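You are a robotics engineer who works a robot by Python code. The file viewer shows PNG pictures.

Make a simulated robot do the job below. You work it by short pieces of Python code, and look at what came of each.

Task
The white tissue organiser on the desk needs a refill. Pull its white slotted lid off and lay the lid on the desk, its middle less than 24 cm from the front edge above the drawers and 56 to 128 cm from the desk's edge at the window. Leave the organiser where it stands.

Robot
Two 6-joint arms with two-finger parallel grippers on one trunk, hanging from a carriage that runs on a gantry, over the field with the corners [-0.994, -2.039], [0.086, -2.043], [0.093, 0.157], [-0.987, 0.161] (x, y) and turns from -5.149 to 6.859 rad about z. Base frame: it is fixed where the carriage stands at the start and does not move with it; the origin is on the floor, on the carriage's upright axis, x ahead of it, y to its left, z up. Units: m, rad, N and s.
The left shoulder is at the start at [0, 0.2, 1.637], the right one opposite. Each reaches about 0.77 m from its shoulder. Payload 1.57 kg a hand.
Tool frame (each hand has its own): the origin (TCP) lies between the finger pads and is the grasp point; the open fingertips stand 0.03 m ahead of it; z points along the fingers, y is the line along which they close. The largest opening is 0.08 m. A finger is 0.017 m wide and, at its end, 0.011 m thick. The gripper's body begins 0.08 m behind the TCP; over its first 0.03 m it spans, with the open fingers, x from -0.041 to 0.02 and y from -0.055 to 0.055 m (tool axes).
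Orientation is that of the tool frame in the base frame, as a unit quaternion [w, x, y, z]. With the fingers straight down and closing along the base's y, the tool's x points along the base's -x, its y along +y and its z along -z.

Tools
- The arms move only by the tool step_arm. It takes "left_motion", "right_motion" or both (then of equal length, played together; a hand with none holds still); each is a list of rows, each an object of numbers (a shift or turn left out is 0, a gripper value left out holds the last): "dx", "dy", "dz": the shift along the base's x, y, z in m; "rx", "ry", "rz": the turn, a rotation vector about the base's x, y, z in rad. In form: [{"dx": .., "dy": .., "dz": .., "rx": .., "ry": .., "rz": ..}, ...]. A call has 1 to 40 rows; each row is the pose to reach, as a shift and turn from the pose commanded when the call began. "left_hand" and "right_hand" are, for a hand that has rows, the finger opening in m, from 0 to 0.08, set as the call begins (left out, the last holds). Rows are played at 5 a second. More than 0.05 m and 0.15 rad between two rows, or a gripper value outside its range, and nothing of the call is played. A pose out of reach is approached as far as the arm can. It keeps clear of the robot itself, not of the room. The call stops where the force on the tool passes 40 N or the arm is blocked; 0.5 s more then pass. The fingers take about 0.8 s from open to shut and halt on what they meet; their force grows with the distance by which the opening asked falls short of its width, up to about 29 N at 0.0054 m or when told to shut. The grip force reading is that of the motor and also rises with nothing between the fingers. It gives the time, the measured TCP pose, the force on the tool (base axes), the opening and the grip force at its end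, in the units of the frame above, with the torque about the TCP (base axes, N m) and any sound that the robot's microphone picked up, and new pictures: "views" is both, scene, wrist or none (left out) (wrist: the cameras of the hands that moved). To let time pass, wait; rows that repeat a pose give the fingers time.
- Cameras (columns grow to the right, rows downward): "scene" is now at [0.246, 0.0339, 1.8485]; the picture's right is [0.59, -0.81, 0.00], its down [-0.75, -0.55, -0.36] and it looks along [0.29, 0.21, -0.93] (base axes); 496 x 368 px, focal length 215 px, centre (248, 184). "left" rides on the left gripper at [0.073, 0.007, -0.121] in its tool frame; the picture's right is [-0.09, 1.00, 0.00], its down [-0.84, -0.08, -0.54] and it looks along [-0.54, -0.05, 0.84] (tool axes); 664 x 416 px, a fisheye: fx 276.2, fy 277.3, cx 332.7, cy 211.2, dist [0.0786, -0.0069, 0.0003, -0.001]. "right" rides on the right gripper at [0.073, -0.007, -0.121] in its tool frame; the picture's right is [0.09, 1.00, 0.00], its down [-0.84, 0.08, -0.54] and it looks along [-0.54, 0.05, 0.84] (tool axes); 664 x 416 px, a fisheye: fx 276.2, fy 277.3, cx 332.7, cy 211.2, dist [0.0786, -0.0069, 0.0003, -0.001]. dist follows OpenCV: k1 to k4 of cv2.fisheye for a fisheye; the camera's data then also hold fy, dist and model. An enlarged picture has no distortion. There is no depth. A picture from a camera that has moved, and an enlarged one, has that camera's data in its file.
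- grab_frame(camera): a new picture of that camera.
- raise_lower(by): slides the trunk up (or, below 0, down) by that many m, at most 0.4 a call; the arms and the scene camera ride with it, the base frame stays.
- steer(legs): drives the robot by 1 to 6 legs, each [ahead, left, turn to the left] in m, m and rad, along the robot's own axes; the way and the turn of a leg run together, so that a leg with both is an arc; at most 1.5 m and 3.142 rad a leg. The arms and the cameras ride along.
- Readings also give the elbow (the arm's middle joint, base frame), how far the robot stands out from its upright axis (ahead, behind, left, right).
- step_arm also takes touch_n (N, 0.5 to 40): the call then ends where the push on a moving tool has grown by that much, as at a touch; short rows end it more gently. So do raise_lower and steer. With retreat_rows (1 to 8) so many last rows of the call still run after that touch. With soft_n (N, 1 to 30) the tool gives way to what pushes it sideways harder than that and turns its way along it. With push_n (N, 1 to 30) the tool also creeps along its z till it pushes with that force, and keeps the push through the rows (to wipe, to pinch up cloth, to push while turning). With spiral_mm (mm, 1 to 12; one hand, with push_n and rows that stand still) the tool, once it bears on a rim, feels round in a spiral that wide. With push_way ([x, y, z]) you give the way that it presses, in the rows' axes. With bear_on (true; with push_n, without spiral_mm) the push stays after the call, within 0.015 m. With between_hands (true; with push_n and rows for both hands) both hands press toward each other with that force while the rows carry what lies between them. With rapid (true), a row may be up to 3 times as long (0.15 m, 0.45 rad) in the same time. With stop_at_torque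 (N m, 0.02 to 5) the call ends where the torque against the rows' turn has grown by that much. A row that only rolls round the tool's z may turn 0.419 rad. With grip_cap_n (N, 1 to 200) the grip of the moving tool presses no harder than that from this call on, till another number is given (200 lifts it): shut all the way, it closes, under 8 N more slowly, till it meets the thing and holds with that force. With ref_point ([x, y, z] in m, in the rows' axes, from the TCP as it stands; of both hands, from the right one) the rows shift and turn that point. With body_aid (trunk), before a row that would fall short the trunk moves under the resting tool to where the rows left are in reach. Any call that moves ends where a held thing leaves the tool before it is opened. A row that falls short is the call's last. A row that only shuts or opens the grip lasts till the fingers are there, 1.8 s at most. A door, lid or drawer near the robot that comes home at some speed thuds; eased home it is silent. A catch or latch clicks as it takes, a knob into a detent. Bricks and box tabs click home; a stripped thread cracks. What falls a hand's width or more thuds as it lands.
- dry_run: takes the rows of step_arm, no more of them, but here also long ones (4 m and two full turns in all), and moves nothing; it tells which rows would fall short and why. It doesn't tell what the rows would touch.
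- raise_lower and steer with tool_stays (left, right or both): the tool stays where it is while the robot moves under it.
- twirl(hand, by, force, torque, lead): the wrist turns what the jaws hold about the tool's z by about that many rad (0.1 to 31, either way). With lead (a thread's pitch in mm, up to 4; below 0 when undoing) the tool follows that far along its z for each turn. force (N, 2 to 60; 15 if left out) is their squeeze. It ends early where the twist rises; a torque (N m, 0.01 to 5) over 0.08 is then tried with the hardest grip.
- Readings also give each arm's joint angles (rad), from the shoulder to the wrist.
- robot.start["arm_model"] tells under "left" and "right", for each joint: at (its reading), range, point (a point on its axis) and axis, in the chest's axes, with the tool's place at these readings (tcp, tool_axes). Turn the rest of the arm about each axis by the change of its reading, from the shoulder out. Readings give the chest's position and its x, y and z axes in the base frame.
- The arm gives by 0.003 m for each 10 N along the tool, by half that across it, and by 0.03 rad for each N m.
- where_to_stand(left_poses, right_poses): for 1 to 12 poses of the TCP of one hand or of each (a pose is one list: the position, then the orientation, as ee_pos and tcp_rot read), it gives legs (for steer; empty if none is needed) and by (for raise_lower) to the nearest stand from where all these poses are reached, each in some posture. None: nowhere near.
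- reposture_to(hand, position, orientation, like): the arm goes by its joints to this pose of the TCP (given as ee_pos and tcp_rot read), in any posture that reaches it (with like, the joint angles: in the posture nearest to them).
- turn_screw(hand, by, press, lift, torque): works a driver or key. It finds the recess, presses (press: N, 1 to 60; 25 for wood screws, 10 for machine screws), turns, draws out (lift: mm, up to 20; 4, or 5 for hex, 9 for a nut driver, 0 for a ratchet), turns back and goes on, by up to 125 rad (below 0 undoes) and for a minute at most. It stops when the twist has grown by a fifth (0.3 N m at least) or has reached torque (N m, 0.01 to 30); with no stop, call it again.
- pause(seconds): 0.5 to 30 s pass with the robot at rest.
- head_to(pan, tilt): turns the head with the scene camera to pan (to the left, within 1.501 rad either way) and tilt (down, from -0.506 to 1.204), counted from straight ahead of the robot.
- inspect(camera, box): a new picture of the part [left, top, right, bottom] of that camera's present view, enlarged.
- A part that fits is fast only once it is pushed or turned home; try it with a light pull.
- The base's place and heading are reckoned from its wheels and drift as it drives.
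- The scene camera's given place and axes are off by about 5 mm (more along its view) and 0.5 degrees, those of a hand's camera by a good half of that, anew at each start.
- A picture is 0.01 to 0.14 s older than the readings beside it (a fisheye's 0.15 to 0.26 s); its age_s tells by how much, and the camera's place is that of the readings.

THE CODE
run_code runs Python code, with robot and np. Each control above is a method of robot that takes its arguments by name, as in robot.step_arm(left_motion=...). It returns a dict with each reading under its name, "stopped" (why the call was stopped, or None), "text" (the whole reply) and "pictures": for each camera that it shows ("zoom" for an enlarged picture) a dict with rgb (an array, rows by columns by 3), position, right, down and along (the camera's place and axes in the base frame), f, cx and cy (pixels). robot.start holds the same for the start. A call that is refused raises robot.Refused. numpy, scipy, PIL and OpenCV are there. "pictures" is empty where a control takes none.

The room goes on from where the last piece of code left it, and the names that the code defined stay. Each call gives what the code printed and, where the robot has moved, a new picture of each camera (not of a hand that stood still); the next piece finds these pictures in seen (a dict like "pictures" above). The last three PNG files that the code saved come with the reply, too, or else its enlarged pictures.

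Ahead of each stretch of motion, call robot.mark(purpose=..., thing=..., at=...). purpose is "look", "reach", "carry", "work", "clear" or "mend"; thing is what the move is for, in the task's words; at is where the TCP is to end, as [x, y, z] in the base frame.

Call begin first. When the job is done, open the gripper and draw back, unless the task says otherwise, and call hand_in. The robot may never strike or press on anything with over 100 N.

Request:
begin()

```text
The code runs in /workdir/runs/start0.
t: 0.0
left_ee_pos: [0.3184, 0.3475, 1.0015]
left_tcp_rot: [0.0, -0.001, 1.0, 0.0]
left_ft_force: [0.3, 0.2, -0.2]
left_moment: [-0.01, -0.02, -0.01]
left_gripper_width: 0.0799
left_gripper_force: 0.1
left_joint angles: [0.436, 0.531, 0.0, 0.403, 0.0, -0.932, -0.436]
left_elbow: [0.1649, 0.2782, 1.3913]
right_ee_pos: [0.2733, 0.0358, 1.0095]
right_tcp_rot: [-0.001, -0.001, 1.0, 0.0]
right_ft_force: [0.7, -0.1, -0.3]
right_moment: [0.0, 0.03, -0.04]
right_gripper_width: 0.08
right_gripper_force: 0.1
right_joint angles: [-0.712, 0.553, 0.0, 0.405, 0.0, -0.96, 0.712]
right_elbow: [0.1393, -0.077, 1.399]
trunk travel left (down, up): [-0.636, 0.0]
robot x, y, heading: [0.0017, -0.0023, -0.002]
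stands out: [0.367, 0.094, 0.403, 0.289]
chest position: [-0.0009, -0.0013, 1.6365]
chest axes: [[1.0, 0.0, 0.0], [0.0, 1.0, 0.0], [0.0, 0.0, 1.0]]
head pan, tilt: [0.635, 1.201]
at 0 s; pictures: scene, right, left
```

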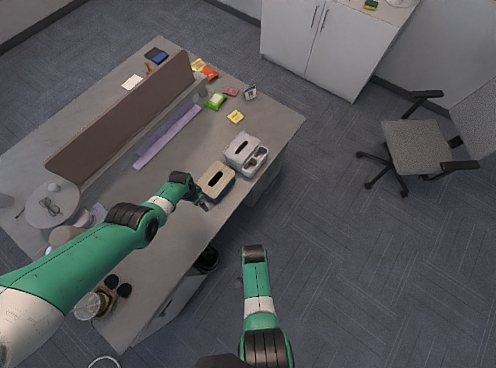

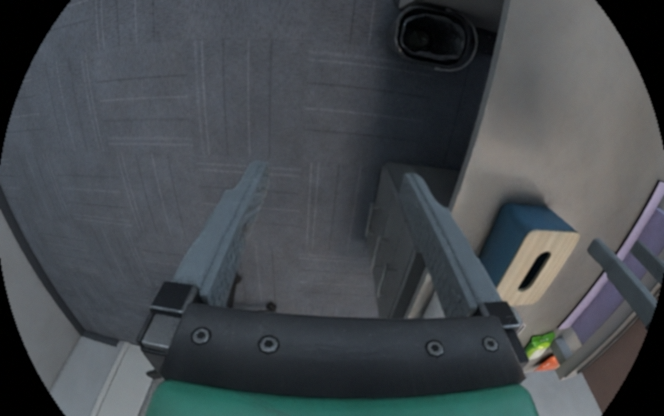

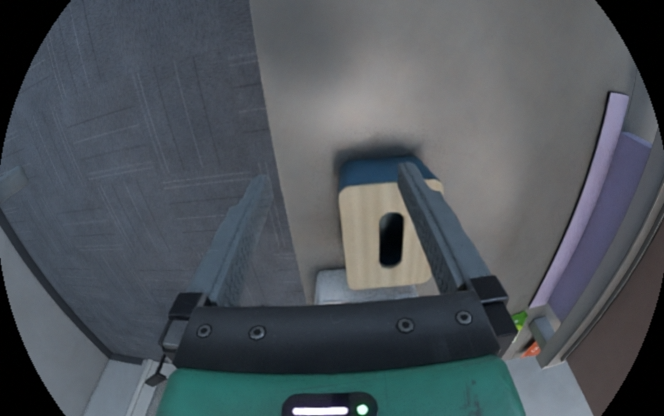

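```python
import numpy as np
from PIL import Image
print(robot.start.keys())
print(robot.start['text'])
for k,p in robot.start['pictures'].items():
    print(k,{a:b for a,b in p.items() if a!='rgb'})
print(robot.start['arm_model'])
r=robot.inspect(camera='scene',box=[190,120,290,210])
z=r['pictures']['zoom']; print({a:b for a,b in z.items() if a!='rgb'}, z['rgb'].shape)
Image.fromarray(z['rgb']).save('z1.png')
S0=robot.start['pictures']['scene']
Image.fromarray(S0['rgb']).resize((1488,1104),Image.LANCZOS).save('s0.png')
```

```text
dict_keys(['stopped', 'text', 't', 'left_ee_pos', 'left_tcp_rot', 'left_ft_force', 'left_moment', 'left_gripper_width', 'left_gripper_force', 'left_joint angles', 'left_elbow', 'right_ee_pos', 'right_tcp_rot', 'right_ft_force', 'right_moment', 'right_gripper_width', 'right_gripper_force', 'right_joint angles', 'right_elbow', 'trunk travel left (down, up)', 'robot x, y, heading', 'stands out', 'chest position', 'chest axes', 'head pan, tilt', 'pictures', 'arm_model'])
t: 0.0
left_ee_pos: [0.3184, 0.3475, 1.0015]
left_tcp_rot: [0.0, -0.001, 1.0, 0.0]
left_ft_force: [0.3, 0.2, -0.2]
left_moment: [-0.01, -0.02, -0.01]
left_gripper_width: 0.0799
left_gripper_force: 0.1
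left_joint angles: [0.436, 0.531, 0.0, 0.403, 0.0, -0.932, -0.436]
left_elbow: [0.1649, 0.2782, 1.3913]
right_ee_pos: [0.2733, 0.0358, 1.0095]
right_tcp_rot: [-0.001, -0.001, 1.0, 0.0]
right_ft_force: [0.7, -0.1, -0.3]
right_moment: [0.0, 0.03, -0.04]
right_gripper_width: 0.08
right_gripper_force: 0.1
right_joint angles: [-0.712, 0.553, 0.0, 0.405, 0.0, -0.96, 0.712]
right_elbow: [0.1393, -0.077, 1.399]
trunk travel left (down, up): [-0.636, 0.0]
robot x, y, heading: [0.0017, -0.0023, -0.002]
stands out: [0.367, 0.094, 0.403, 0.289]
chest position: [-0.0009, -0.0013, 1.6365]
chest axes: [[1.0, 0.0, 0.0], [0.0, 1.0, 0.0], [0.0, 0.0, 1.0]]
head pan, tilt: [0.635, 1.201]
scene {'position': array([0.246 , 0.0339, 1.8485]), 'right': array([ 0.593 , -0.8052,  0.    ]), 'down': array([-0.7505, -0.5527, -0.3624]), 'along': array([ 0.2918,  0.2149, -0.932 ]), 'f': 214.8, 'cx': 248.0, 'cy': 184.0, 'age_s': 0.024}
right {'position': array([0.2006, 0.0297, 1.131 ]), 'right': array([-0.0929,  0.9956, -0.0013]), 'down': array([0.836 , 0.0787, 0.543 ]), 'along': array([ 0.5407,  0.0493, -0.8397]), 'f': 276.2, 'cx': 332.7, 'cy': 211.2, 'fy': 277.3, 'dist': array([ 0.0786, -0.0069,  0.0003, -0.001 ]), 'model': 'fisheye', 'age_s': 0.212}
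left {'position': array([0.2456, 0.355 , 1.1213]), 'right': array([ 9.280e-02,  9.956e-01, -2.000e-04]), 'down': array([ 0.8367, -0.0779,  0.542 ]), 'along': array([ 0.5397, -0.0505, -0.8403]), 'f': 276.2, 'cx': 332.7, 'cy': 211.2, 'fy': 277.3, 'dist': array([ 0.0786, -0.0069,  0.0003, -0.001 ]), 'model': 'fisheye', 'age_s': 0.218}
{'left': {'at': [0.43633, 0.53006, 0.0, 0.4023, 0.0, -0.93218, -0.43633], 'range': [[-1.8675, 1.8675], [-1.15192, 2.16421], [0.0, 0.0], [0.03491, 2.56563], [-2.86234, 2.86234], [-0.95993, 2.00713], [-3.00197, 3.00197]], 'point': [[0.0, 0.1996, 0.0952], [0.0, 0.1996, 0.0], [0.0416, 0.219, -0.0784], [0.1649, 0.2765, -0.2444], [0.2016, 0.2936, -0.3161], [0.318, 0.3478, -0.4113], [0.318, 0.3478, -0.4813]], 'axis': [[0.0, 0.0, 1.0], [0.4226, -0.9063, 0.0], [0.0, 0.0, 0.0], [0.4226, -0.9063, 0.0], [-0.7278, -0.3394, 0.5959], [0.4226, -0.9063, 0.0], [-0.0001, -0.0001, 1.0]], 'slides': [False, False, False, False, False, False, False], 'tcp': [0.318, 0.3479, -0.6363], 'tool_axes': [[-1.0, 0.0001, -0.0001], [0.0001, 1.0, 0.0001], [0.0001, 0.0001, -1.0]]}, 'right': {'at': [-0.71175, 0.55397, 0.0, 0.40492, 0.0, -0.95993, 0.71157], 'range': [[-1.8675, 1.8675], [-1.15192, 2.16421], [0.0, 0.0], [0.03491, 2.56563], [-2.86234, 2.86234], [-0.95993, 2.00713], [-3.00197, 3.00197]], 'point': [[0.0, -0.1996, 0.0952], [0.0, -0.1996, 0.0], [0.0362, -0.1683, -0.0773], [0.1422, -0.0769, -0.24], [0.1743, -0.0492, -0.3106], [0.2734, 0.0362, -0.4024], [0.2733, 0.0362, -0.4724]], 'axis': [[0.0, 0.0, -1.0], [0.6531, -0.7573, 0.0], [0.0, 0.0, 0.0], [0.6531, -0.7573, 0.0], [0.6199, 0.5346, -0.5744], [0.6531, -0.7572, 0.0], [-0.0008, -0.0007, -1.0]], 'slides': [False, False, False, False, False, False, False], 'tcp': [0.2732, 0.0361, -0.6274], 'tool_axes': [[-1.0, -0.0001, 0.0008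], [-0.0001, 1.0, -0.0007], [-0.0008, -0.0007, -1.0]]}}
{'position': array([0.246 , 0.0339, 1.8485]), 'right': array([ 0.593 , -0.8052,  0.    ]), 'down': array([-0.7505, -0.5527, -0.3624]), 'along': array([ 0.2918,  0.2149, -0.932 ]), 'f': 878.1, 'cx': 280.7, 'cy': 261.7, 'age_s': 0.024} (368, 496, 3)
at 0 s; pictures: z1.png, s0.png
```

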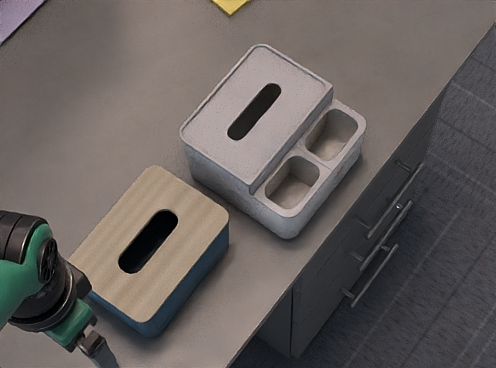

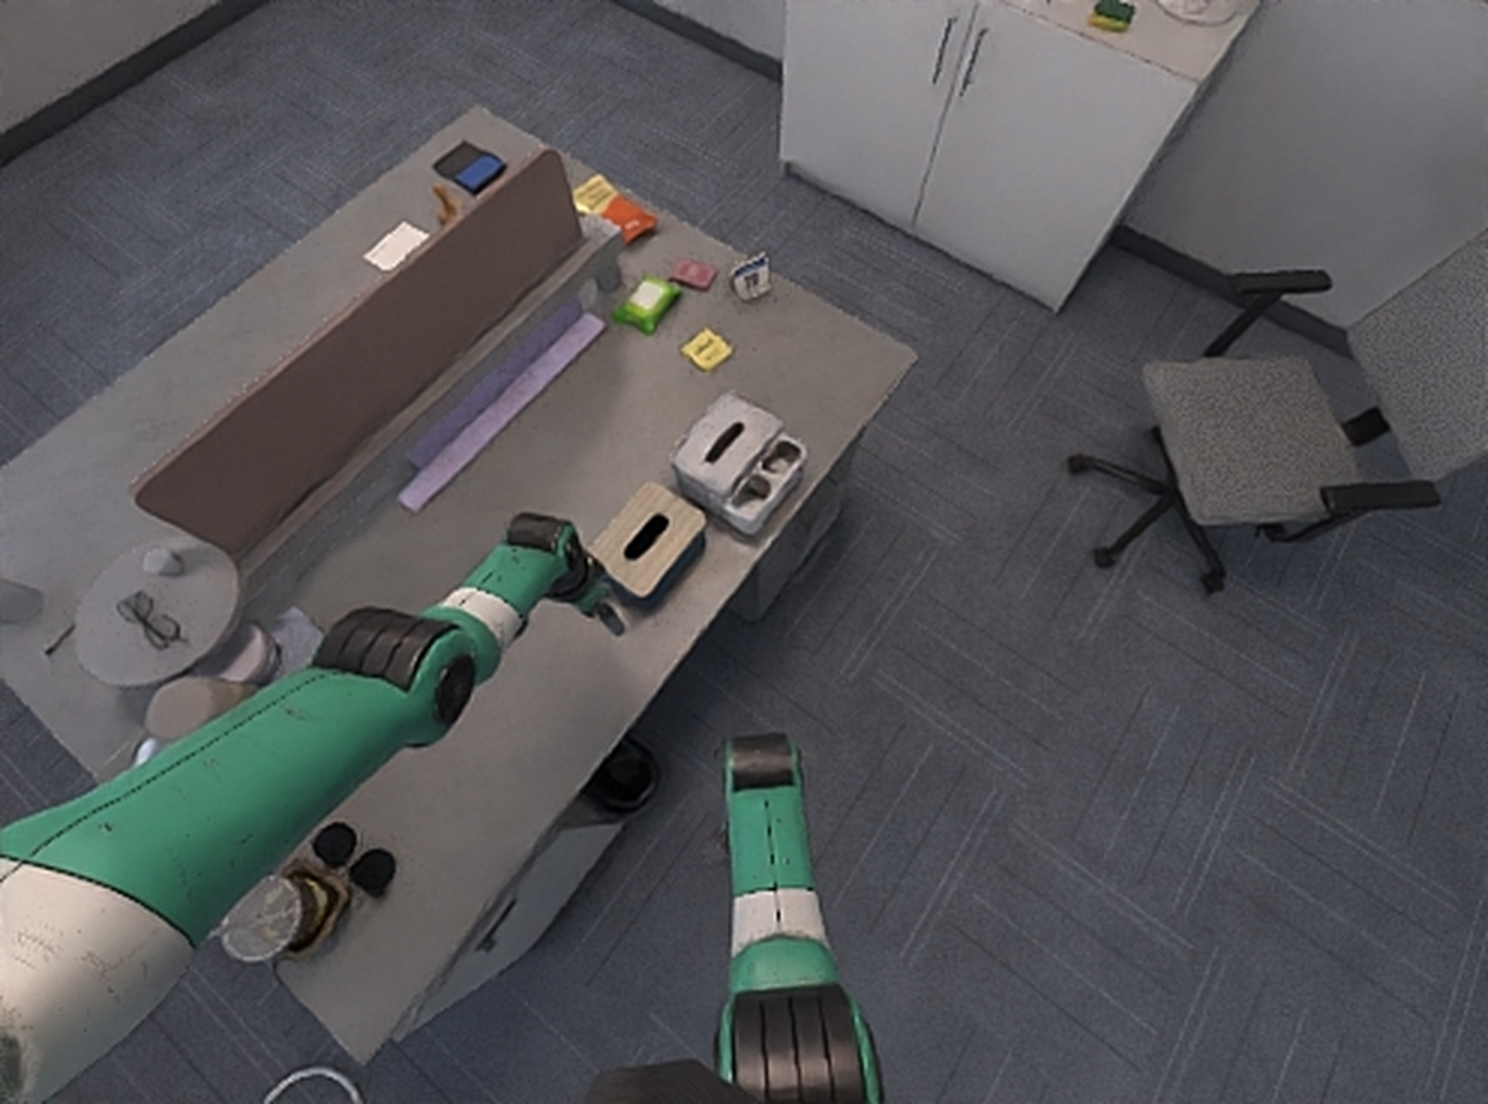

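```python
import cv2
def zoom(cam,box,name,scale=2):
    z=robot.inspect(camera=cam,box=box)['pictures']['zoom']
    im=Image.fromarray(z['rgb']); im.resize((im.width*scale,im.height*scale),Image.LANCZOS).save(name)
    return z
def ray(p,u,v):
    if p.get('model')=='fisheye':
        K=np.array([[p['f'],0,p['cx']],[0,p['fy'],p['cy']],[0,0,1.]])
        xy=cv2.fisheye.undistortPoints(np.array([[[u,v]]],float),K,np.array(p['dist'],float))[0,0]
    else:
        xy=[(u-p['cx'])/p['f'],(v-p['cy'])/p.get('fy',p['f'])]
    d=xy[0]*np.array(p['right'])+xy[1]*np.array(p['down'])+np.array(p['along'])
    return np.array(p['position']),d/np.linalg.norm(d)
def onz(p,u,v,z):
    o,d=ray(p,u,v); return o+d*(z-o[2])/d[2]
def tri(*obs):
    A=np.zeros((3,3));b=np.zeros(3);R=[]
    for p,u,v in obs:
        o,d=ray(p,u,v);M=np.eye(3)-np.outer(d,d);A+=M;b+=M@o;R.append((o,M))
    X=np.linalg.solve(A,b)
    return X,[round(float(np.linalg.norm(M@(X-o))),4) for o,M in R]
def proj(p,X):
    d=np.array(X)-np.array(p['position']);x,y,z=d@p['right'],d@p['down'],d@p['along']
    if p.get('model')=='fisheye':
        r=np.hypot(x,y);t=np.arctan2(r,z);k=p['dist'];td=t*(1+k[0]*t**2+k[1]*t**4+k[2]*t**6+k[3]*t**8)
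        return np.array([p['cx']+p['f']*td*x/r,p['cy']+p['fy']*td*y/r])
    return np.array([p['cx']+p['f']*x/z,p['cy']+p.get('fy',p['f'])*y/z])
np.set_printoptions(precision=4,suppress=True)
Z1=zoom('scene',[214,126,282,182],'z1.png')
ZL=zoom('left',[290,140,470,320],'z2.png')
ZR=zoom('right',[450,180,620,330],'z3.png')
for z in (Z1,ZL,ZR): print({a:b for a,b in z.items() if a!='rgb'}, z['rgb'].shape)
```

```text
{'position': array([0.246 , 0.0339, 1.8485]), 'right': array([ 0.593 , -0.8052,  0.    ]), 'down': array([-0.7505, -0.5527, -0.3624]), 'along': array([ 0.2918,  0.2149, -0.932 ]), 'f': 1411.2, 'cx': 248.0, 'cy': 381.1, 'age_s': 0.024} (368, 496, 3)
{'position': array([0.2456, 0.355 , 1.1213]), 'right': array([ 0.0928,  0.9956, -0.0002]), 'down': array([ 0.8367, -0.0779,  0.542 ]), 'along': array([ 0.5397, -0.0505, -0.8403]), 'f': 925.4, 'cx': 150.1, 'cy': 258.3, 'age_s': 0.218} (664, 664, 3)
{'position': array([0.2006, 0.0297, 1.131 ]), 'right': array([-0.0929,  0.9956, -0.0013]), 'down': array([0.836 , 0.0787, 0.543 ]), 'along': array([ 0.5407,  0.0493, -0.8397]), 'f': 579.2, 'cx': -258.9, 'cy': 188.1, 'age_s': 0.212} (664, 664, 3)
at 0 s; pictures: z1.png, z2.png, z3.png
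```

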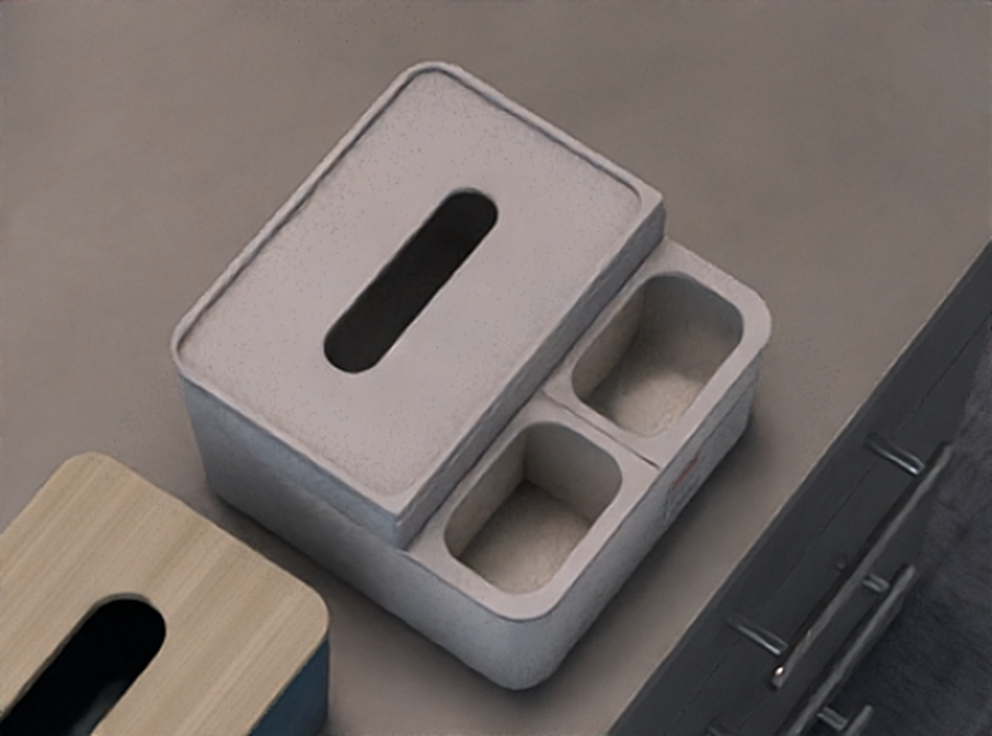

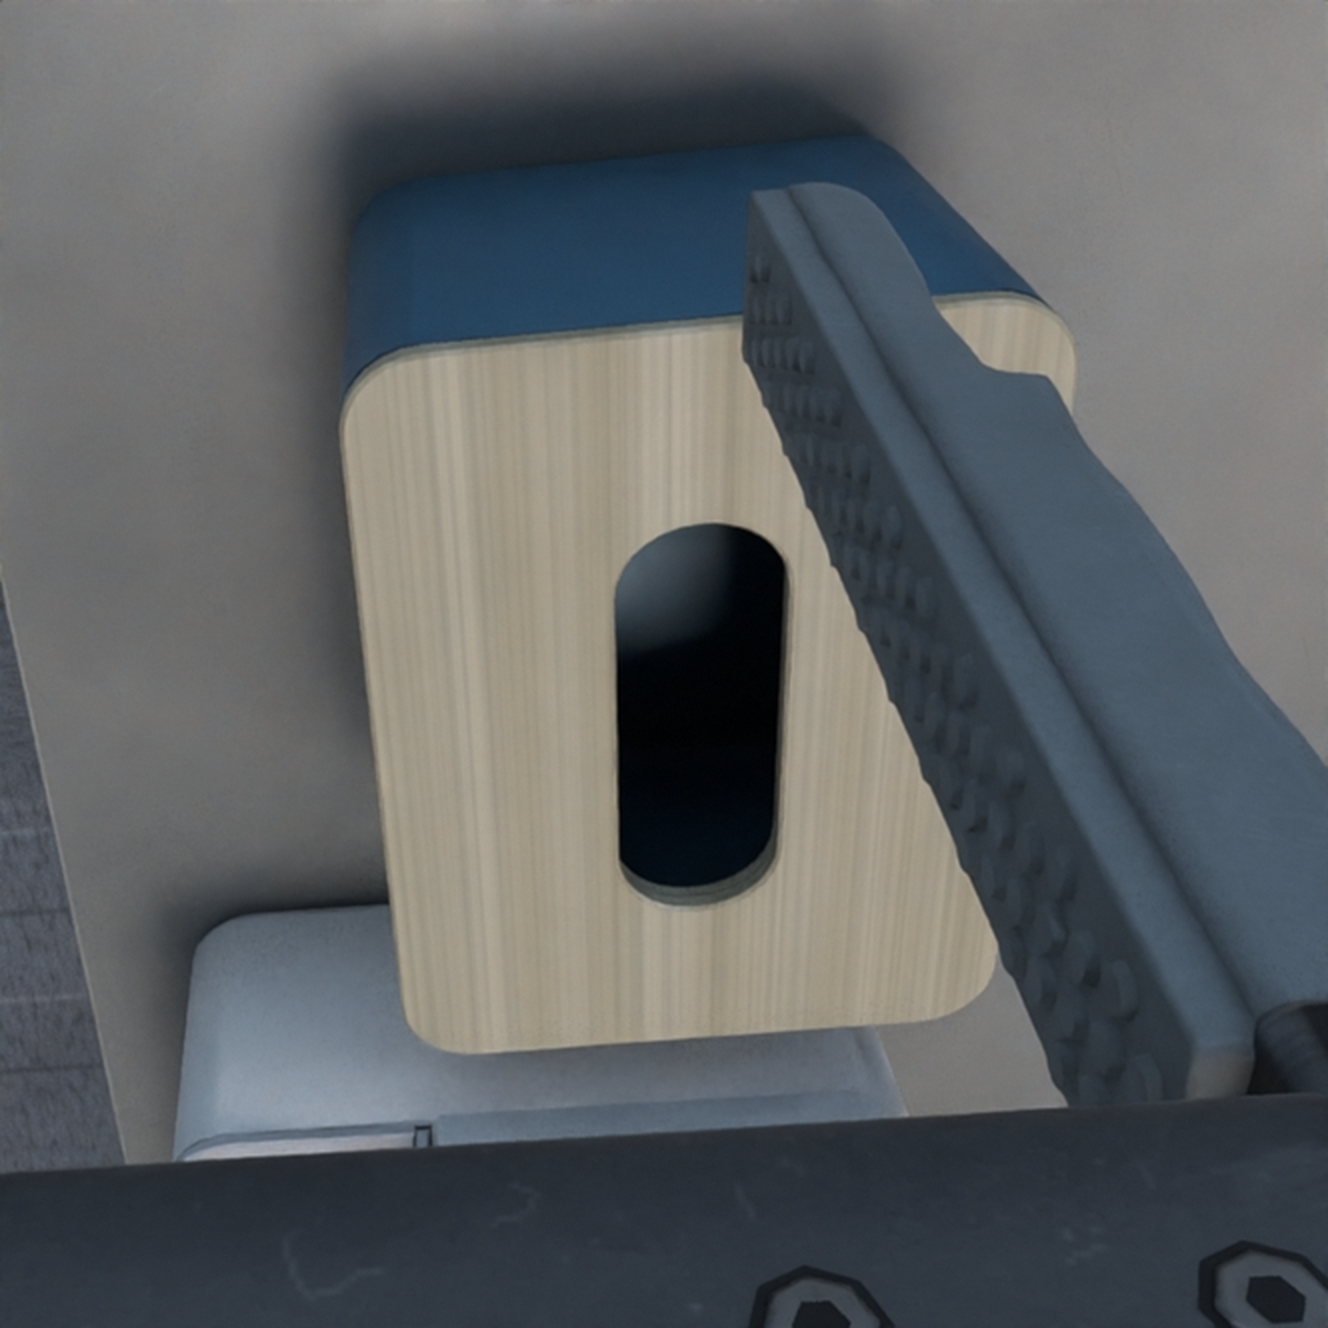

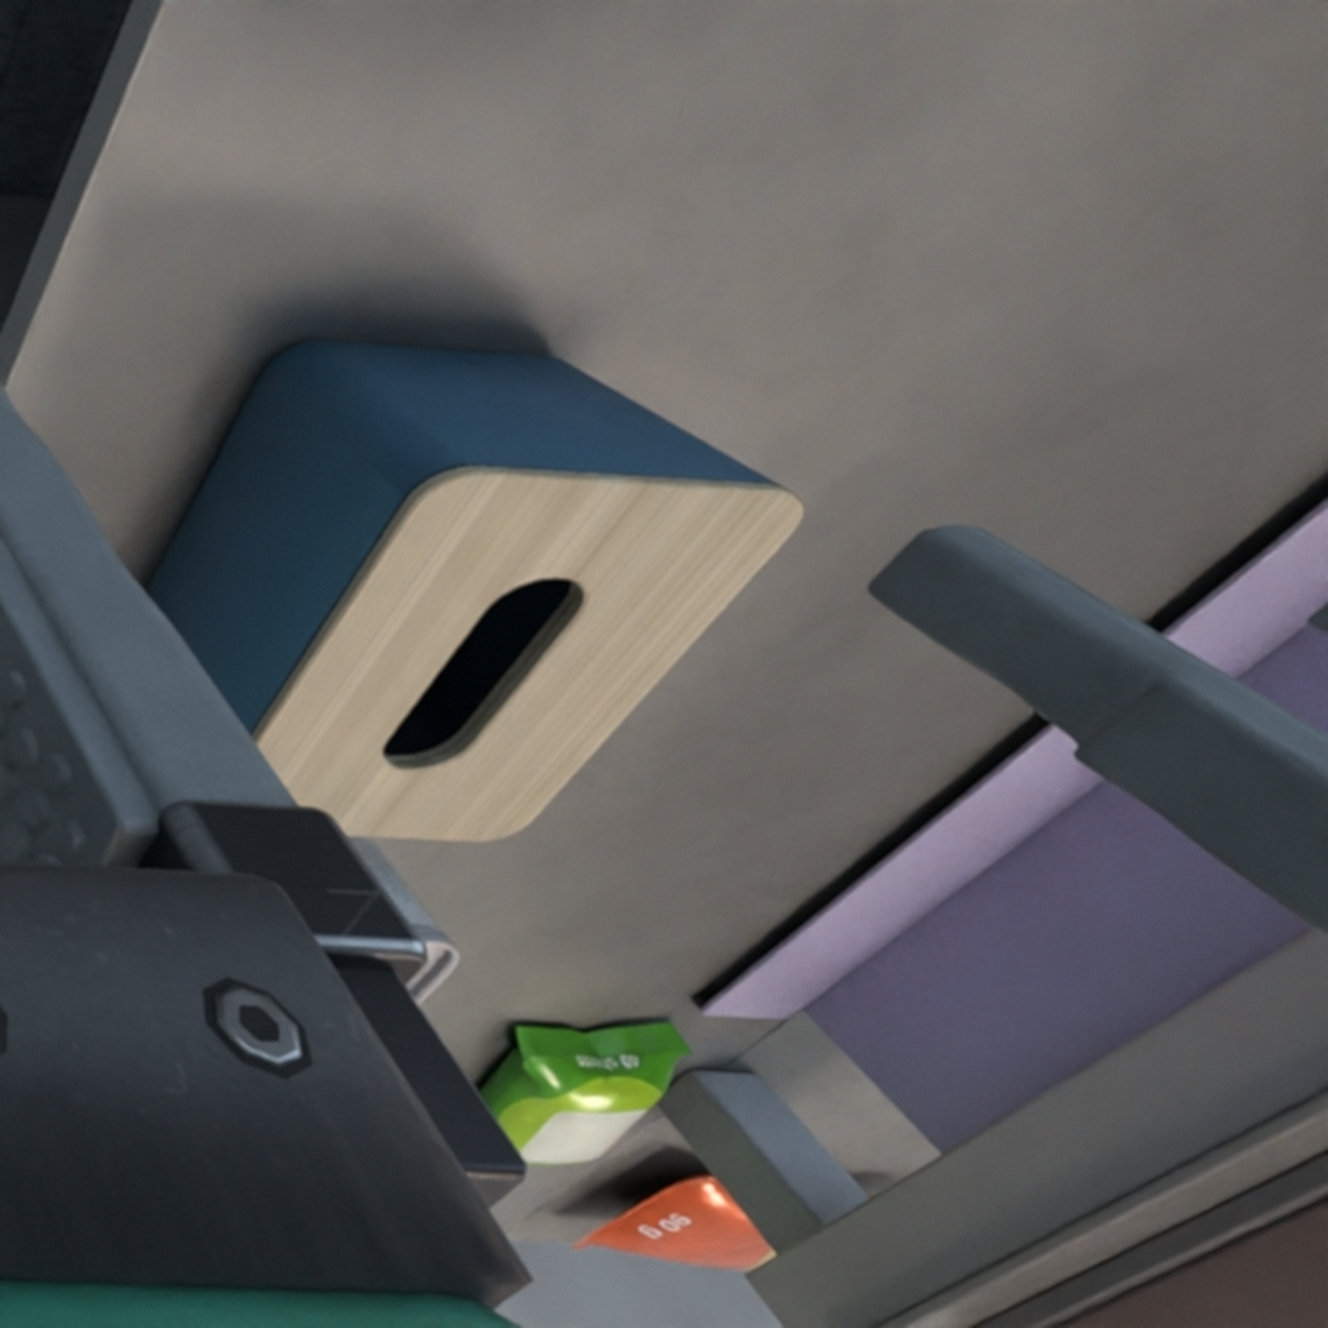

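```python
Z0=r['pictures']['zoom']
L0=robot.start['pictures']['left'];R0=robot.start['pictures']['right']
print('slot near',tri((ZL,360,261),(ZR,281,289),(Z0,124,270)))
print('slot far',tri((ZL,342.5,454),(ZR,201,384),(Z0,173,212)))
# desk edge planes
def plane(p,a,b):
    o,d1=ray(p,*a);_,d2=ray(p,*b);n=np.cross(d1,d2);n/=np.linalg.norm(n);return n,n@o
PL=plane(ZL,(0,285),(64,580)); PR=plane(ZR,(82,0),(4,191)); PS=plane(S0,(917/3,355/3),(367/3,1063/3))
for x in (0.3,0.5,0.7):
    A=np.array([P[0][1:] for P in (PL,PR,PS)]);b=np.array([P[1]-P[0][0]*x for P in (PL,PR,PS)])
    s=np.linalg.lstsq(A,b,rcond=None)[0];print(x,s,A@s-b)
print('strip',tri((S0,415/3,511/3),(L0,611,93)))
print('strip',tri((S0,606/3,324/3),(ZR,352,507)))
for zz in (0.72,0.75):
  print(zz,[onz(S0,u/3,v/3,zz) for u,v in [(917,355),(367,1063),(480,105)]])
Za=zoom('scene',[0,200,200,368],'z1.png')
Zb=zoom('scene',[130,0,400,140],'z2.png')
Zc=zoom('left',[0,200,200,416],'z3.png',1)
```

```text
slot near (array([0.4364, 0.4152, 0.8393]), [0.0016, 0.0022, 0.0026])
slot far (array([0.5334, 0.4127, 0.8398]), [0.0036, 0.0011, 0.0032])
0.3 [0.2584 0.7489] [0.0003 0.0004 0.0006]
0.5 [0.2582 0.749 ] [0.0001 0.0001 0.0002]
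0.7 [0.2579 0.7492] [-0.0001 -0.0001 -0.0001]
strip (array([0.2929, 0.8464, 0.7311]), [0.0017, 0.0017])
strip (array([0.8332, 0.8297, 0.7514]), [0.0003, 0.0003])
0.72 [array([1.1811, 0.2643, 0.72  ]), array([-0.3558,  0.2631,  0.72  ]), array([1.1902, 1.5729, 0.72  ])]
0.75 [array([1.1562, 0.2582, 0.75  ]), array([-0.3398,  0.257 ,  0.75  ]), array([1.1651, 1.5319, 0.75  ])]
at 0 s; pictures: z1.png, z2.png, z3.png
```

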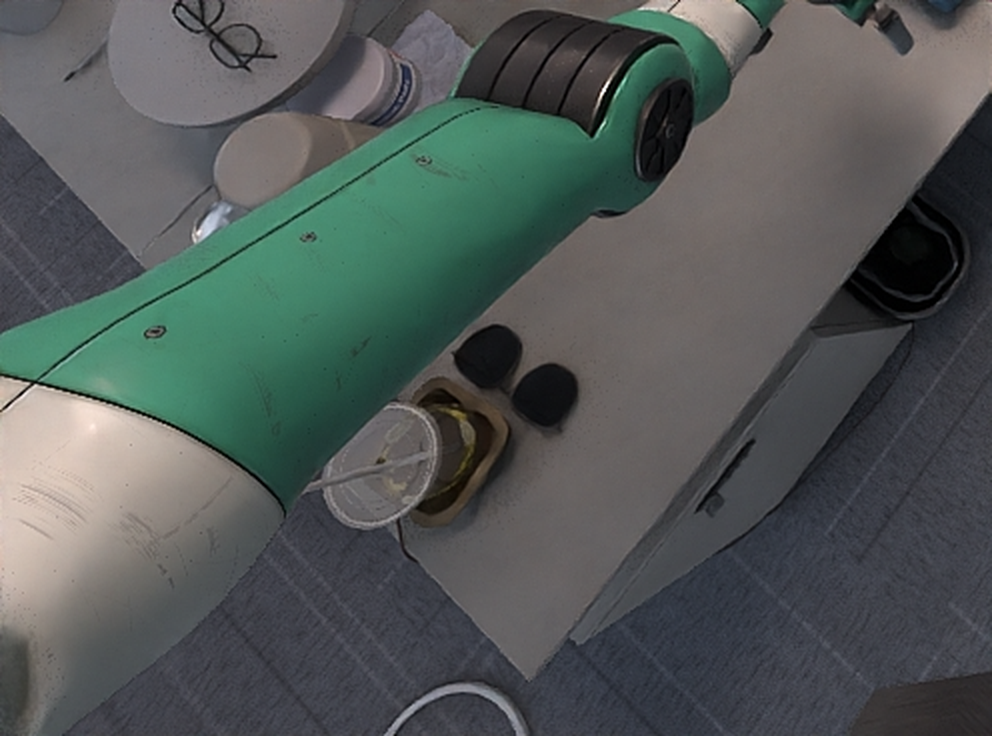

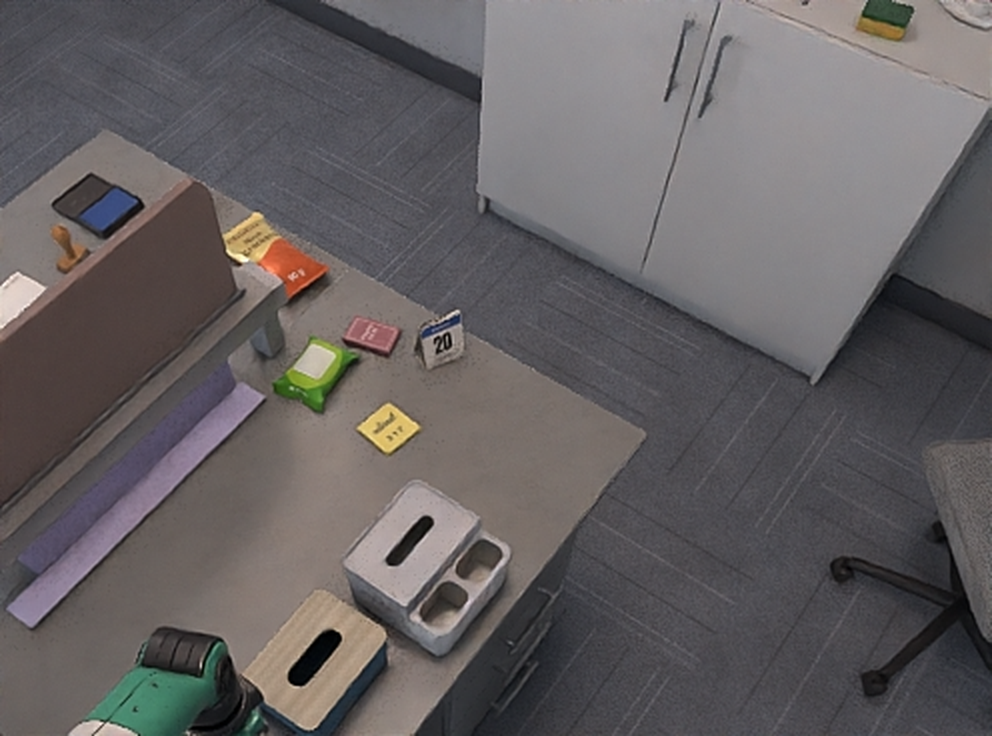

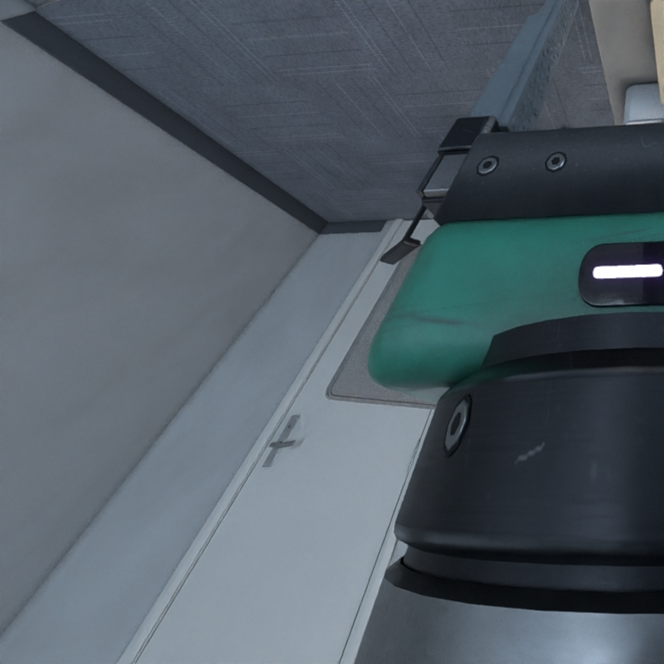

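```python
print('skirt bottom corner',tri((ZL,215,563),(Z1,199,274)))
print('bottom corner',onz(Z1,258,345,0.749),onz(ZL,105,463,0.749), onz(ZL,190,453,0.749),onz(Z1,107,248,0.749))
for zz in (0.83,0.84,0.85):
    print(zz)
    for n,(u,v) in dict(c_nf=(398,516),c_ff=(664,196),c_nb=(160,355),c_fb=(425,48),s_near=(338,367),s_far=(487,193),s_l=(385,265),s_r=(436,302)).items():
        print('  ',n,onz(Z1,u/2,v/2,zz))
Z2=zoom('scene',[220,148,260,178],'z1.png')
Z3=zoom('left',[305,255,425,315],'z2.png')
Z4=zoom('scene',[232,128,272,158],'z3.png')
```

```text
skirt bottom corner (array([0.6166, 0.3542, 0.824 ]), [0.0024, 0.0024])
bottom corner [0.6216 0.3    0.749 ] [0.6178 0.2949 0.749 ] [0.6145 0.3427 0.749 ] [0.6175 0.4594 0.749 ]
0.83
   c_nf [0.6268 0.3632 0.83  ]
   c_ff [0.8121 0.3632 0.83  ]
   c_nb [0.6275 0.486  0.83  ]
   c_fb [0.8118 0.4884 0.83  ]
   s_near [0.6663 0.4238 0.83  ]
   s_far [0.7693 0.4239 0.83  ]
   s_l [0.7161 0.4374 0.83  ]
   s_r [0.7145 0.4098 0.83  ]
0.84
   c_nf [0.6231 0.3599 0.84  ]
   c_ff [0.8066 0.36   0.84  ]
   c_nb [0.6237 0.4816 0.84  ]
   c_fb [0.8062 0.484  0.84  ]
   s_near [0.6622 0.42   0.84  ]
   s_far [0.7641 0.4201 0.84  ]
   s_l [0.7115 0.4334 0.84  ]
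   s_r [0.7099 0.4061 0.84  ]
0.85
   c_nf [0.6194 0.3567 0.85  ]
   c_ff [0.801  0.3568 0.85  ]
   c_nb [0.62   0.4771 0.85  ]
   c_fb [0.8007 0.4795 0.85  ]
   s_near [0.6581 0.4162 0.85  ]
   s_far [0.759  0.4163 0.85  ]
   s_l [0.7068 0.4295 0.85  ]
   s_r [0.7053 0.4024 0.85  ]
at 0 s; pictures: z1.png, z2.png, z3.png
```

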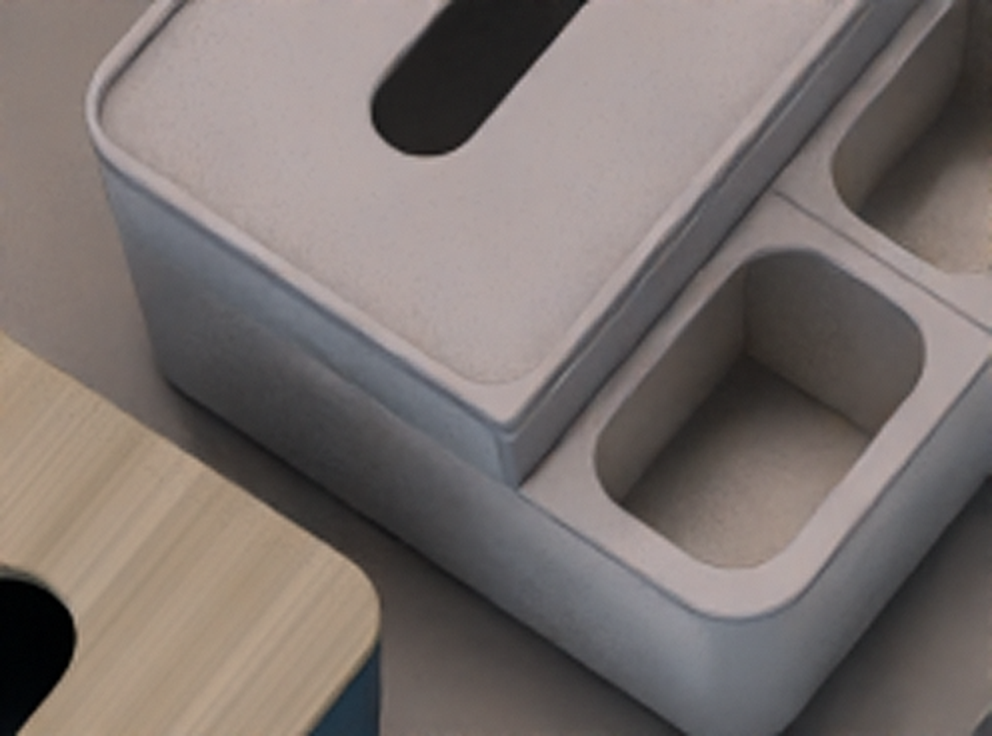

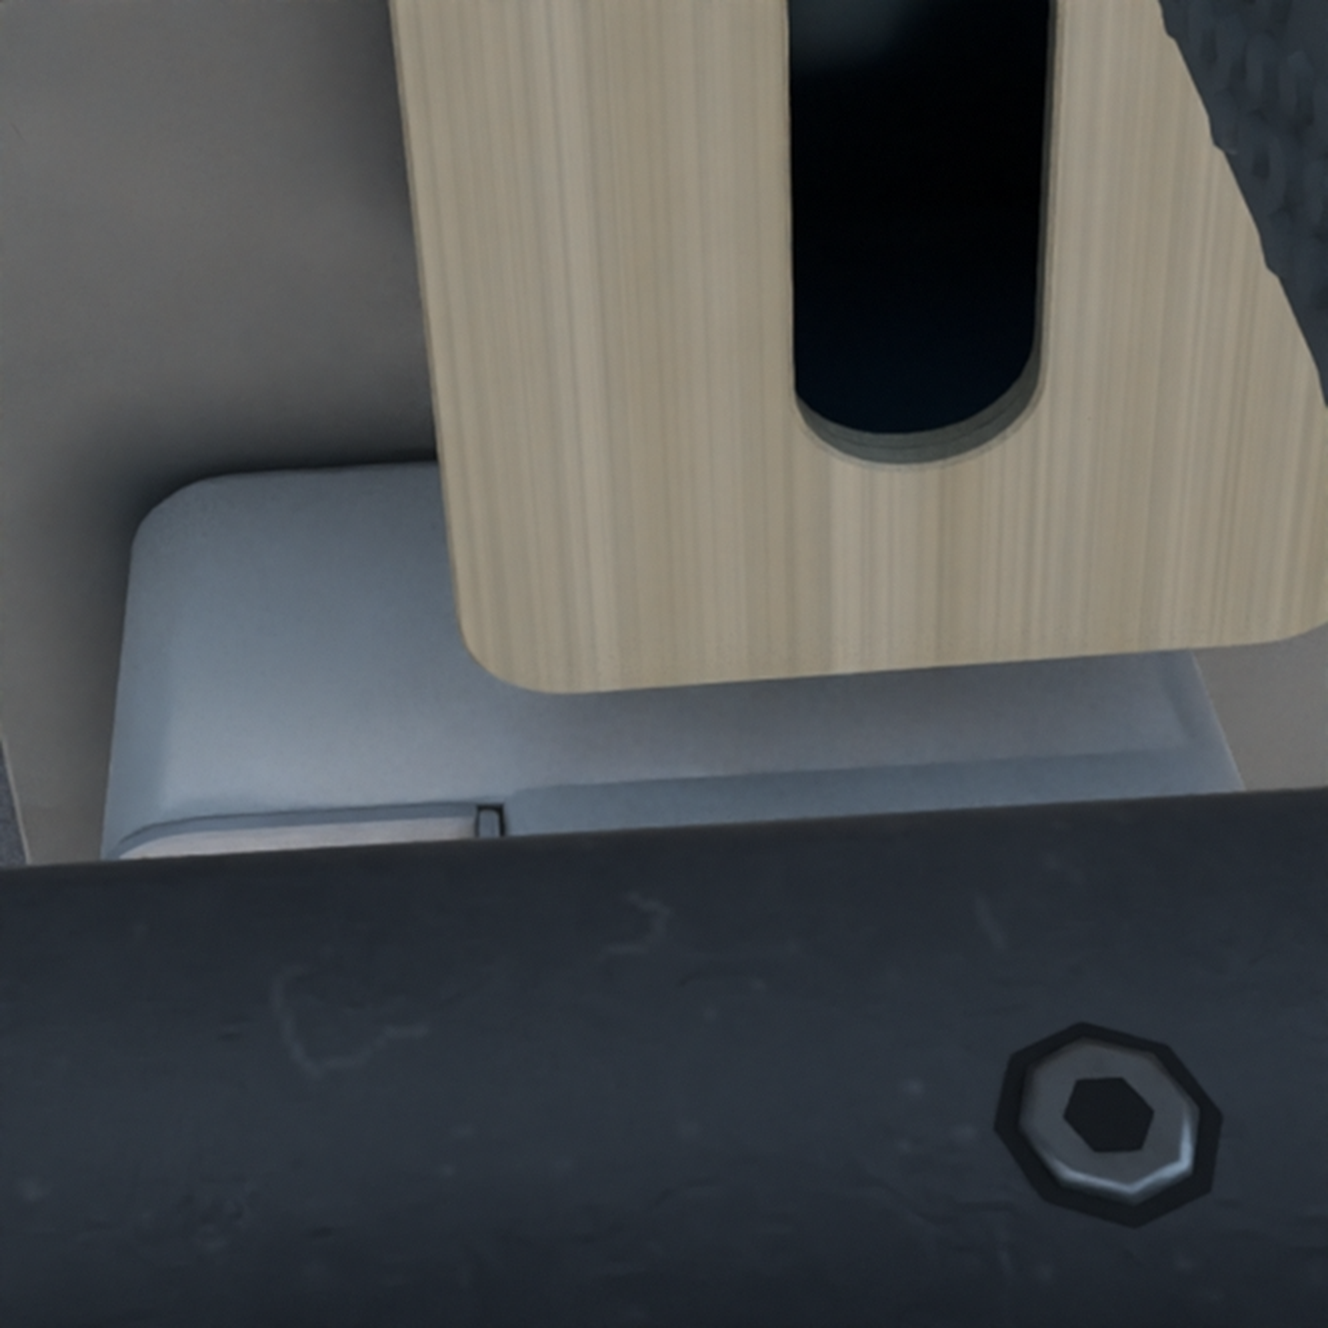

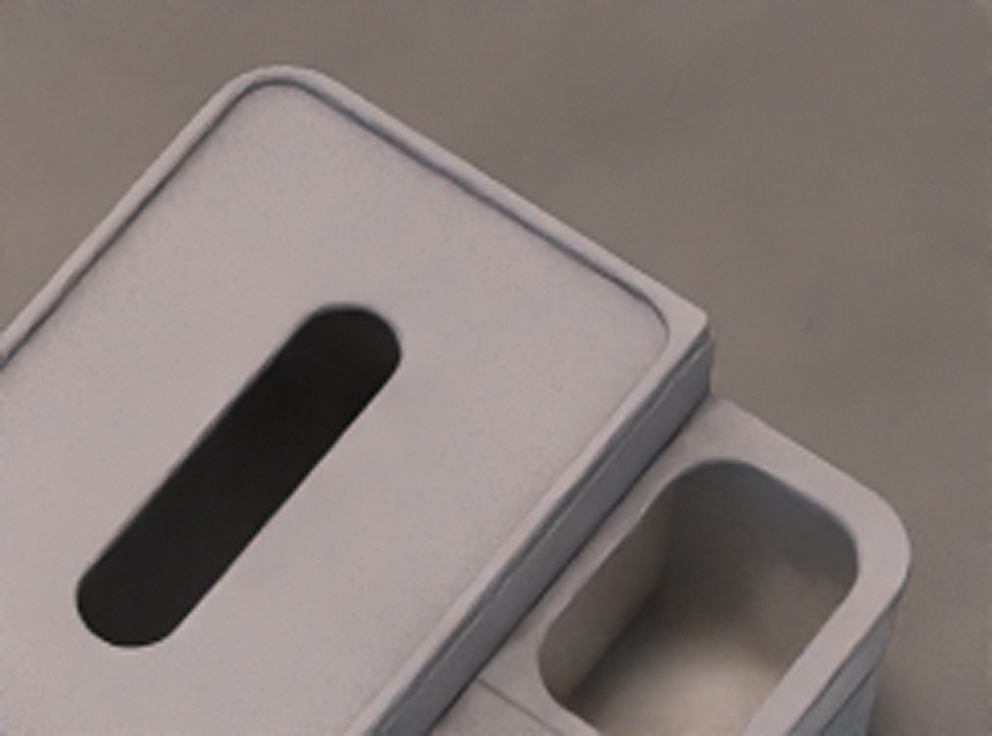

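```python
from scipy.spatial.transform import Rotation as Rot
from scipy.optimize import least_squares
AM=robot.start['arm_model']
def rv(v): return cv2.Rodrigues(np.array(v,float))[0]
def fk(h,q):
    m=AM[h];R=np.eye(3);t=np.zeros(3);pts=[]
    for i in range(7):
        p=np.array(m['point'][i]);pts.append(R@p+t)
        if i==2: continue
        Ri=rv(np.array(m['axis'][i])*(q[i]-m['at'][i]))
        t=t+R@(p-Ri@p);R=R@Ri
    return R@np.array(m['tcp'])+t,R@np.array(m['tool_axes']).T,pts
IDX=[0,1,3,4,5,6]
def ik(h,P,R,st,q0=None):
    Rb=rv([0,0,st[2]]);o=np.array([st[0],st[1],st[3]])
    Pl=Rb.T@(np.array(P)-o);Rl=Rb.T@R
    rg=np.array(AM[h]['range'])[IDX]
    q0=np.array(AM[h]['at'] if q0 is None else q0)[IDX]
    def full(x): q=np.zeros(7);q[IDX]=x;return q
    def f(x):
        p,r,_=fk(h,full(x));return np.r_[p-Pl,0.3*Rot.from_matrix(r@Rl.T).as_rotvec()]
    s=least_squares(f,np.clip(q0,rg[:,0]+1e-3,rg[:,1]-1e-3),bounds=(rg[:,0],rg[:,1]),max_nfev=60)
    return full(s.x),float(np.linalg.norm(s.fun))
RD=np.diag([-1.,1,-1])
def Rl(lean,yaw=0): return rv([0,0,yaw])@rv([0,-lean,0])@RD
for n,(u,v) in dict(a=(520,620),b=(772,325),c=(438,545),d=(525,598),e=(628,468),f=(540,415),g=(543,392),h=(658,467)).items(): print(n,onz(Z1,u/2,v/2,0.824))
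for lean in (0.15,0.3,0.45,0.6):
  for th in (-1.0,-0.8,-0.6,-0.4,-0.2,0,0.2):
    ok=[]
    for zc in np.arange(1.15,1.5,0.025):
        q,e=ik('left',[0.695,0.38,0.86],Rl(lean),(0.085,0.15,th,zc))
        if e<1e-3: ok.append(zc)
    if ok:
        rs=np.array([0.085+0.2*np.sin(th),0.15-0.2*np.cos(th),ok[0]])
        print(lean,th,round(ok[0],3),round(ok[-1],3),'right dist',np.linalg.norm(rs-[0.635,0.30,0.824]).round(3))
q=Rot.from_matrix(Rl(0.3)).as_quat()[[3,0,1,2]]
print(robot.where_to_stand(left_poses=[[0.695,0.38,0.86,*q],[0.695,0.38,0.90,*q]])['text'])
```

```text
a [0.6212 0.2984 0.824 ]
b [0.7911 0.2933 0.824 ]
c [0.6283 0.3444 0.824 ]
d [0.6301 0.3025 0.824 ]
e [0.7017 0.303  0.824 ]
f [0.7001 0.346  0.824 ]
g [0.7095 0.3513 0.824 ]
h [0.7093 0.2934 0.824 ]
0.15 -0.6 1.35 1.35 right dist 0.903
0.3 -1.0 1.425 1.425 right dist 0.971
0.3 -0.8 1.425 1.425 right dist 0.962
0.3 -0.4 1.35 1.35 right dist 0.885
0.45 -1.0 1.425 1.45 right dist 0.971
0.45 -0.8 1.4 1.45 right dist 0.947
0.45 -0.6 1.4 1.4 right dist 0.933
0.45 -0.4 1.375 1.375 right dist 0.9
0.45 -0.2 1.325 1.325 right dist 0.848
0.45 0 1.225 1.225 right dist 0.765
0.6 -1.0 1.4 1.45 right dist 0.956
0.6 -0.8 1.375 1.45 right dist 0.932
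0.6 -0.6 1.375 1.425 right dist 0.918
0.6 -0.4 1.35 1.4 right dist 0.885
0.6 -0.2 1.325 1.35 right dist 0.848
0.6 0 1.275 1.275 right dist 0.793
0.6 0.2 1.175 1.175 right dist 0.709
legs: None
by: None
at 0 s; pictures: scene
```

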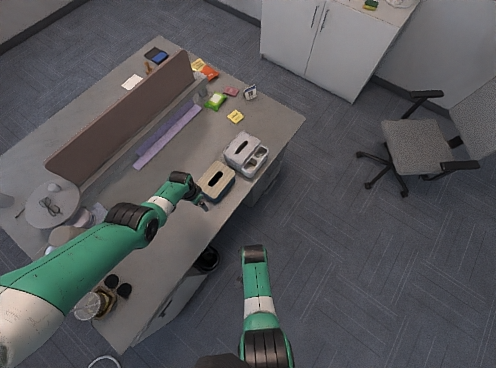

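```python
def quatR(q): return Rot.from_quat([q[1],q[2],q[3],q[0]]).as_matrix()
def row(d,R=np.eye(3)):
    w=Rot.from_matrix(R).as_rotvec();return dict(dx=float(d[0]),dy=float(d[1]),dz=float(d[2]),rx=float(w[0]),ry=float(w[1]),rz=float(w[2]))
st0=robot.start
def emul(h,P,R,st):
    Rb=rv([0,0,st[2]]);o=np.array([st[0],st[1],st[3]])
    Pl=Rb.T@(np.array(P)-o)+np.array(st0['chest position']);Rr=Rb.T@R
    return robot.dry_run(**{h+'_motion':[row(Pl-np.array(st0[h+'_ee_pos']),Rr@quatR(st0[h+'_tcp_rot']).T)]})['text']
for lean in (0.6,0.7,0.8):
  for th in (-0.6,-0.3,0,0.15):
    ok=[]
    for zc in np.arange(1.1,1.46,0.01):
        q,e=ik('left',[0.695,0.38,0.858],Rl(lean),(0.085,0.15,th,zc))
        if e<5e-4: ok.append((zc,q))
    if ok:
        zc,q=ok[len(ok)//3]
        print(lean,th,round(ok[0][0],3),round(ok[-1][0],3),q.round(2))
        print('    ',emul('left',[0.695,0.38,0.858],Rl(lean),(0.085,0.15,th,zc)).replace('\n',' | '))
print('blue box', [onz(ZL,u/2,v/2,0.839) for u,v in [(430,347),(740,315),(343,450),(400,1000),(480,1053)]], onz(ZL,300,81,0.749))
print('desk end',[onz(Za,u/2,v/2,0.749) for u,v in [(529,681),(420,565),(140,265),(0,112)]])
```

```text
0.6 -0.6 1.36 1.43 [ 0.77  0.4   0.    1.01  0.13 -0.82 -0.24]
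     left hand would fall short: row 1 (row 1: joint 5 at its end (1 is at the shoulder); short by 0.212 m and 0.785 rad; another posture of the arm reaches the last pose; with body_aid the robot looks for a place from which the rows are in reach)
0.6 -0.3 1.32 1.38 [ 0.39  0.59  0.    0.85  0.07 -0.84 -0.12]
     left hand would fall short: row 1 (row 1: joint 5 at its end (1 is at the shoulder); short by 0.242 m and 0.646 rad; another posture of the arm reaches the last pose; with body_aid the robot looks for a place from which the rows are in reach)
0.6 0 1.26 1.28 [ 0.06  0.87  0.    0.6   0.05 -0.87 -0.08]
     left hand would fall short: row 1 (row 1: joint 5 at its end (1 is at the shoulder); short by 0.374 m and 0.576 rad; another posture of the arm reaches the last pose; with body_aid the robot looks for a place from which the rows are in reach)
0.6 0.15 1.21 1.21 [-0.09  1.07  0.    0.43  0.05 -0.9  -0.08]
     left hand would fall short: row 1 (row 1: joint 5 at its end (1 is at the shoulder); short by 0.469 m and 0.611 rad; another posture of the arm reaches the last pose; with body_aid the robot looks for a place from which the rows are in reach)
0.7 -0.6 1.33 1.43 [ 0.78  0.32  0.    1.17  0.16 -0.8  -0.26]
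     left hand would fall short: row 1 (row 1: joint 5 at its end (1 is at the shoulder); short by 0.229 m and 0.89 rad; another posture of the arm reaches the last pose; with body_aid the robot looks for a place from which the rows are in reach)
0.7 -0.3 1.3 1.38 [ 0.4   0.51  0.    0.99  0.09 -0.8  -0.13]
     left hand would fall short: row 1 (row 1: joint 5 at its end (1 is at the shoulder); short by 0.249 m and 0.733 rad; another posture of the arm reaches the last pose; with body_aid the robot looks for a place from which the rows are in reach)
0.7 0 1.25 1.3 [ 0.07  0.76  0.    0.77  0.06 -0.83 -0.09]
     left hand would fall short: row 1 (row 1: joint 5 at its end (1 is at the shoulder); short by 0.374 m and 0.681 rad; another posture of the arm reaches the last pose; with body_aid the robot looks for a place from which the rows are in reach)
0.7 0.15 1.21 1.25 [-0.08  0.92  0.    0.66  0.06 -0.88 -0.09]
     left hand would fall short: row 1 (row 1: joint 5 at its end (1 is at the shoulder); short by 0.464 m and 0.716 rad; another posture of the arm reaches the last pose; with body_aid the robot looks for a place from which the rows are in reach)
0.8 -0.6 1.3 1.43 [ 0.79  0.25  0.    1.29  0.2  -0.76 -0.28]
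     left hand would fall short: row 1 (row 1: joint 5 at its end (1 is at the shoulder); short by 0.243 m and 0.977 rad; another posture of the arm reaches the last pose; with body_aid the robot looks for a place from which the rows are in reach)
0.8 -0.3 1.27 1.39 [ 0.4   0.43  0.    1.14  0.1  -0.77 -0.14]
     left hand would fall short: row 1 (row 1: joint 5 at its end (1 is at the shoulder); short by 0.266 m and 0.838 rad; another posture of the arm reaches the last pose; with body_aid the robot looks for a place from which the rows are in reach)
0.8 0 1.23 1.31 [ 0.07  0.67  0.    0.92  0.07 -0.79 -0.09]
     left hand would fall short: row 1 (row 1: joint 5 at its end (1 is at the shoulder); short by 0.384 m and 0.785 rad; another posture of the arm reaches the last pose; with body_aid the robot looks for a place from which the rows are in reach)
0.8 0.15 1.19 1.26 [-0.08  0.81  0.    0.86  0.06 -0.87 -0.09]
     left hand would fall short: row 1 (row 1: joint 5 at its end (1 is at the shoulder); short by 0.471 m and 0.803 rad; another posture of the arm reaches the last pose; with body_aid the robot looks for a place from which the rows are in reach)
blue box [array([0.3945, 0.3634, 0.839 ]), array([0.3933, 0.4161, 0.839 ]), array([0.4136, 0.3469, 0.839 ]), array([0.554 , 0.3481, 0.839 ]), array([0.5725, 0.3648, 0.839 ])] [0.4011 0.4046 0.749 ]
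desk end [array([-0.3469,  0.2597,  0.749 ]), array([-0.3472,  0.4191,  0.749 ]), array([-0.3467,  0.892 ,  0.749 ]), array([-0.3445,  1.1726,  0.749 ])]
at 0 s; pictures: scene
```

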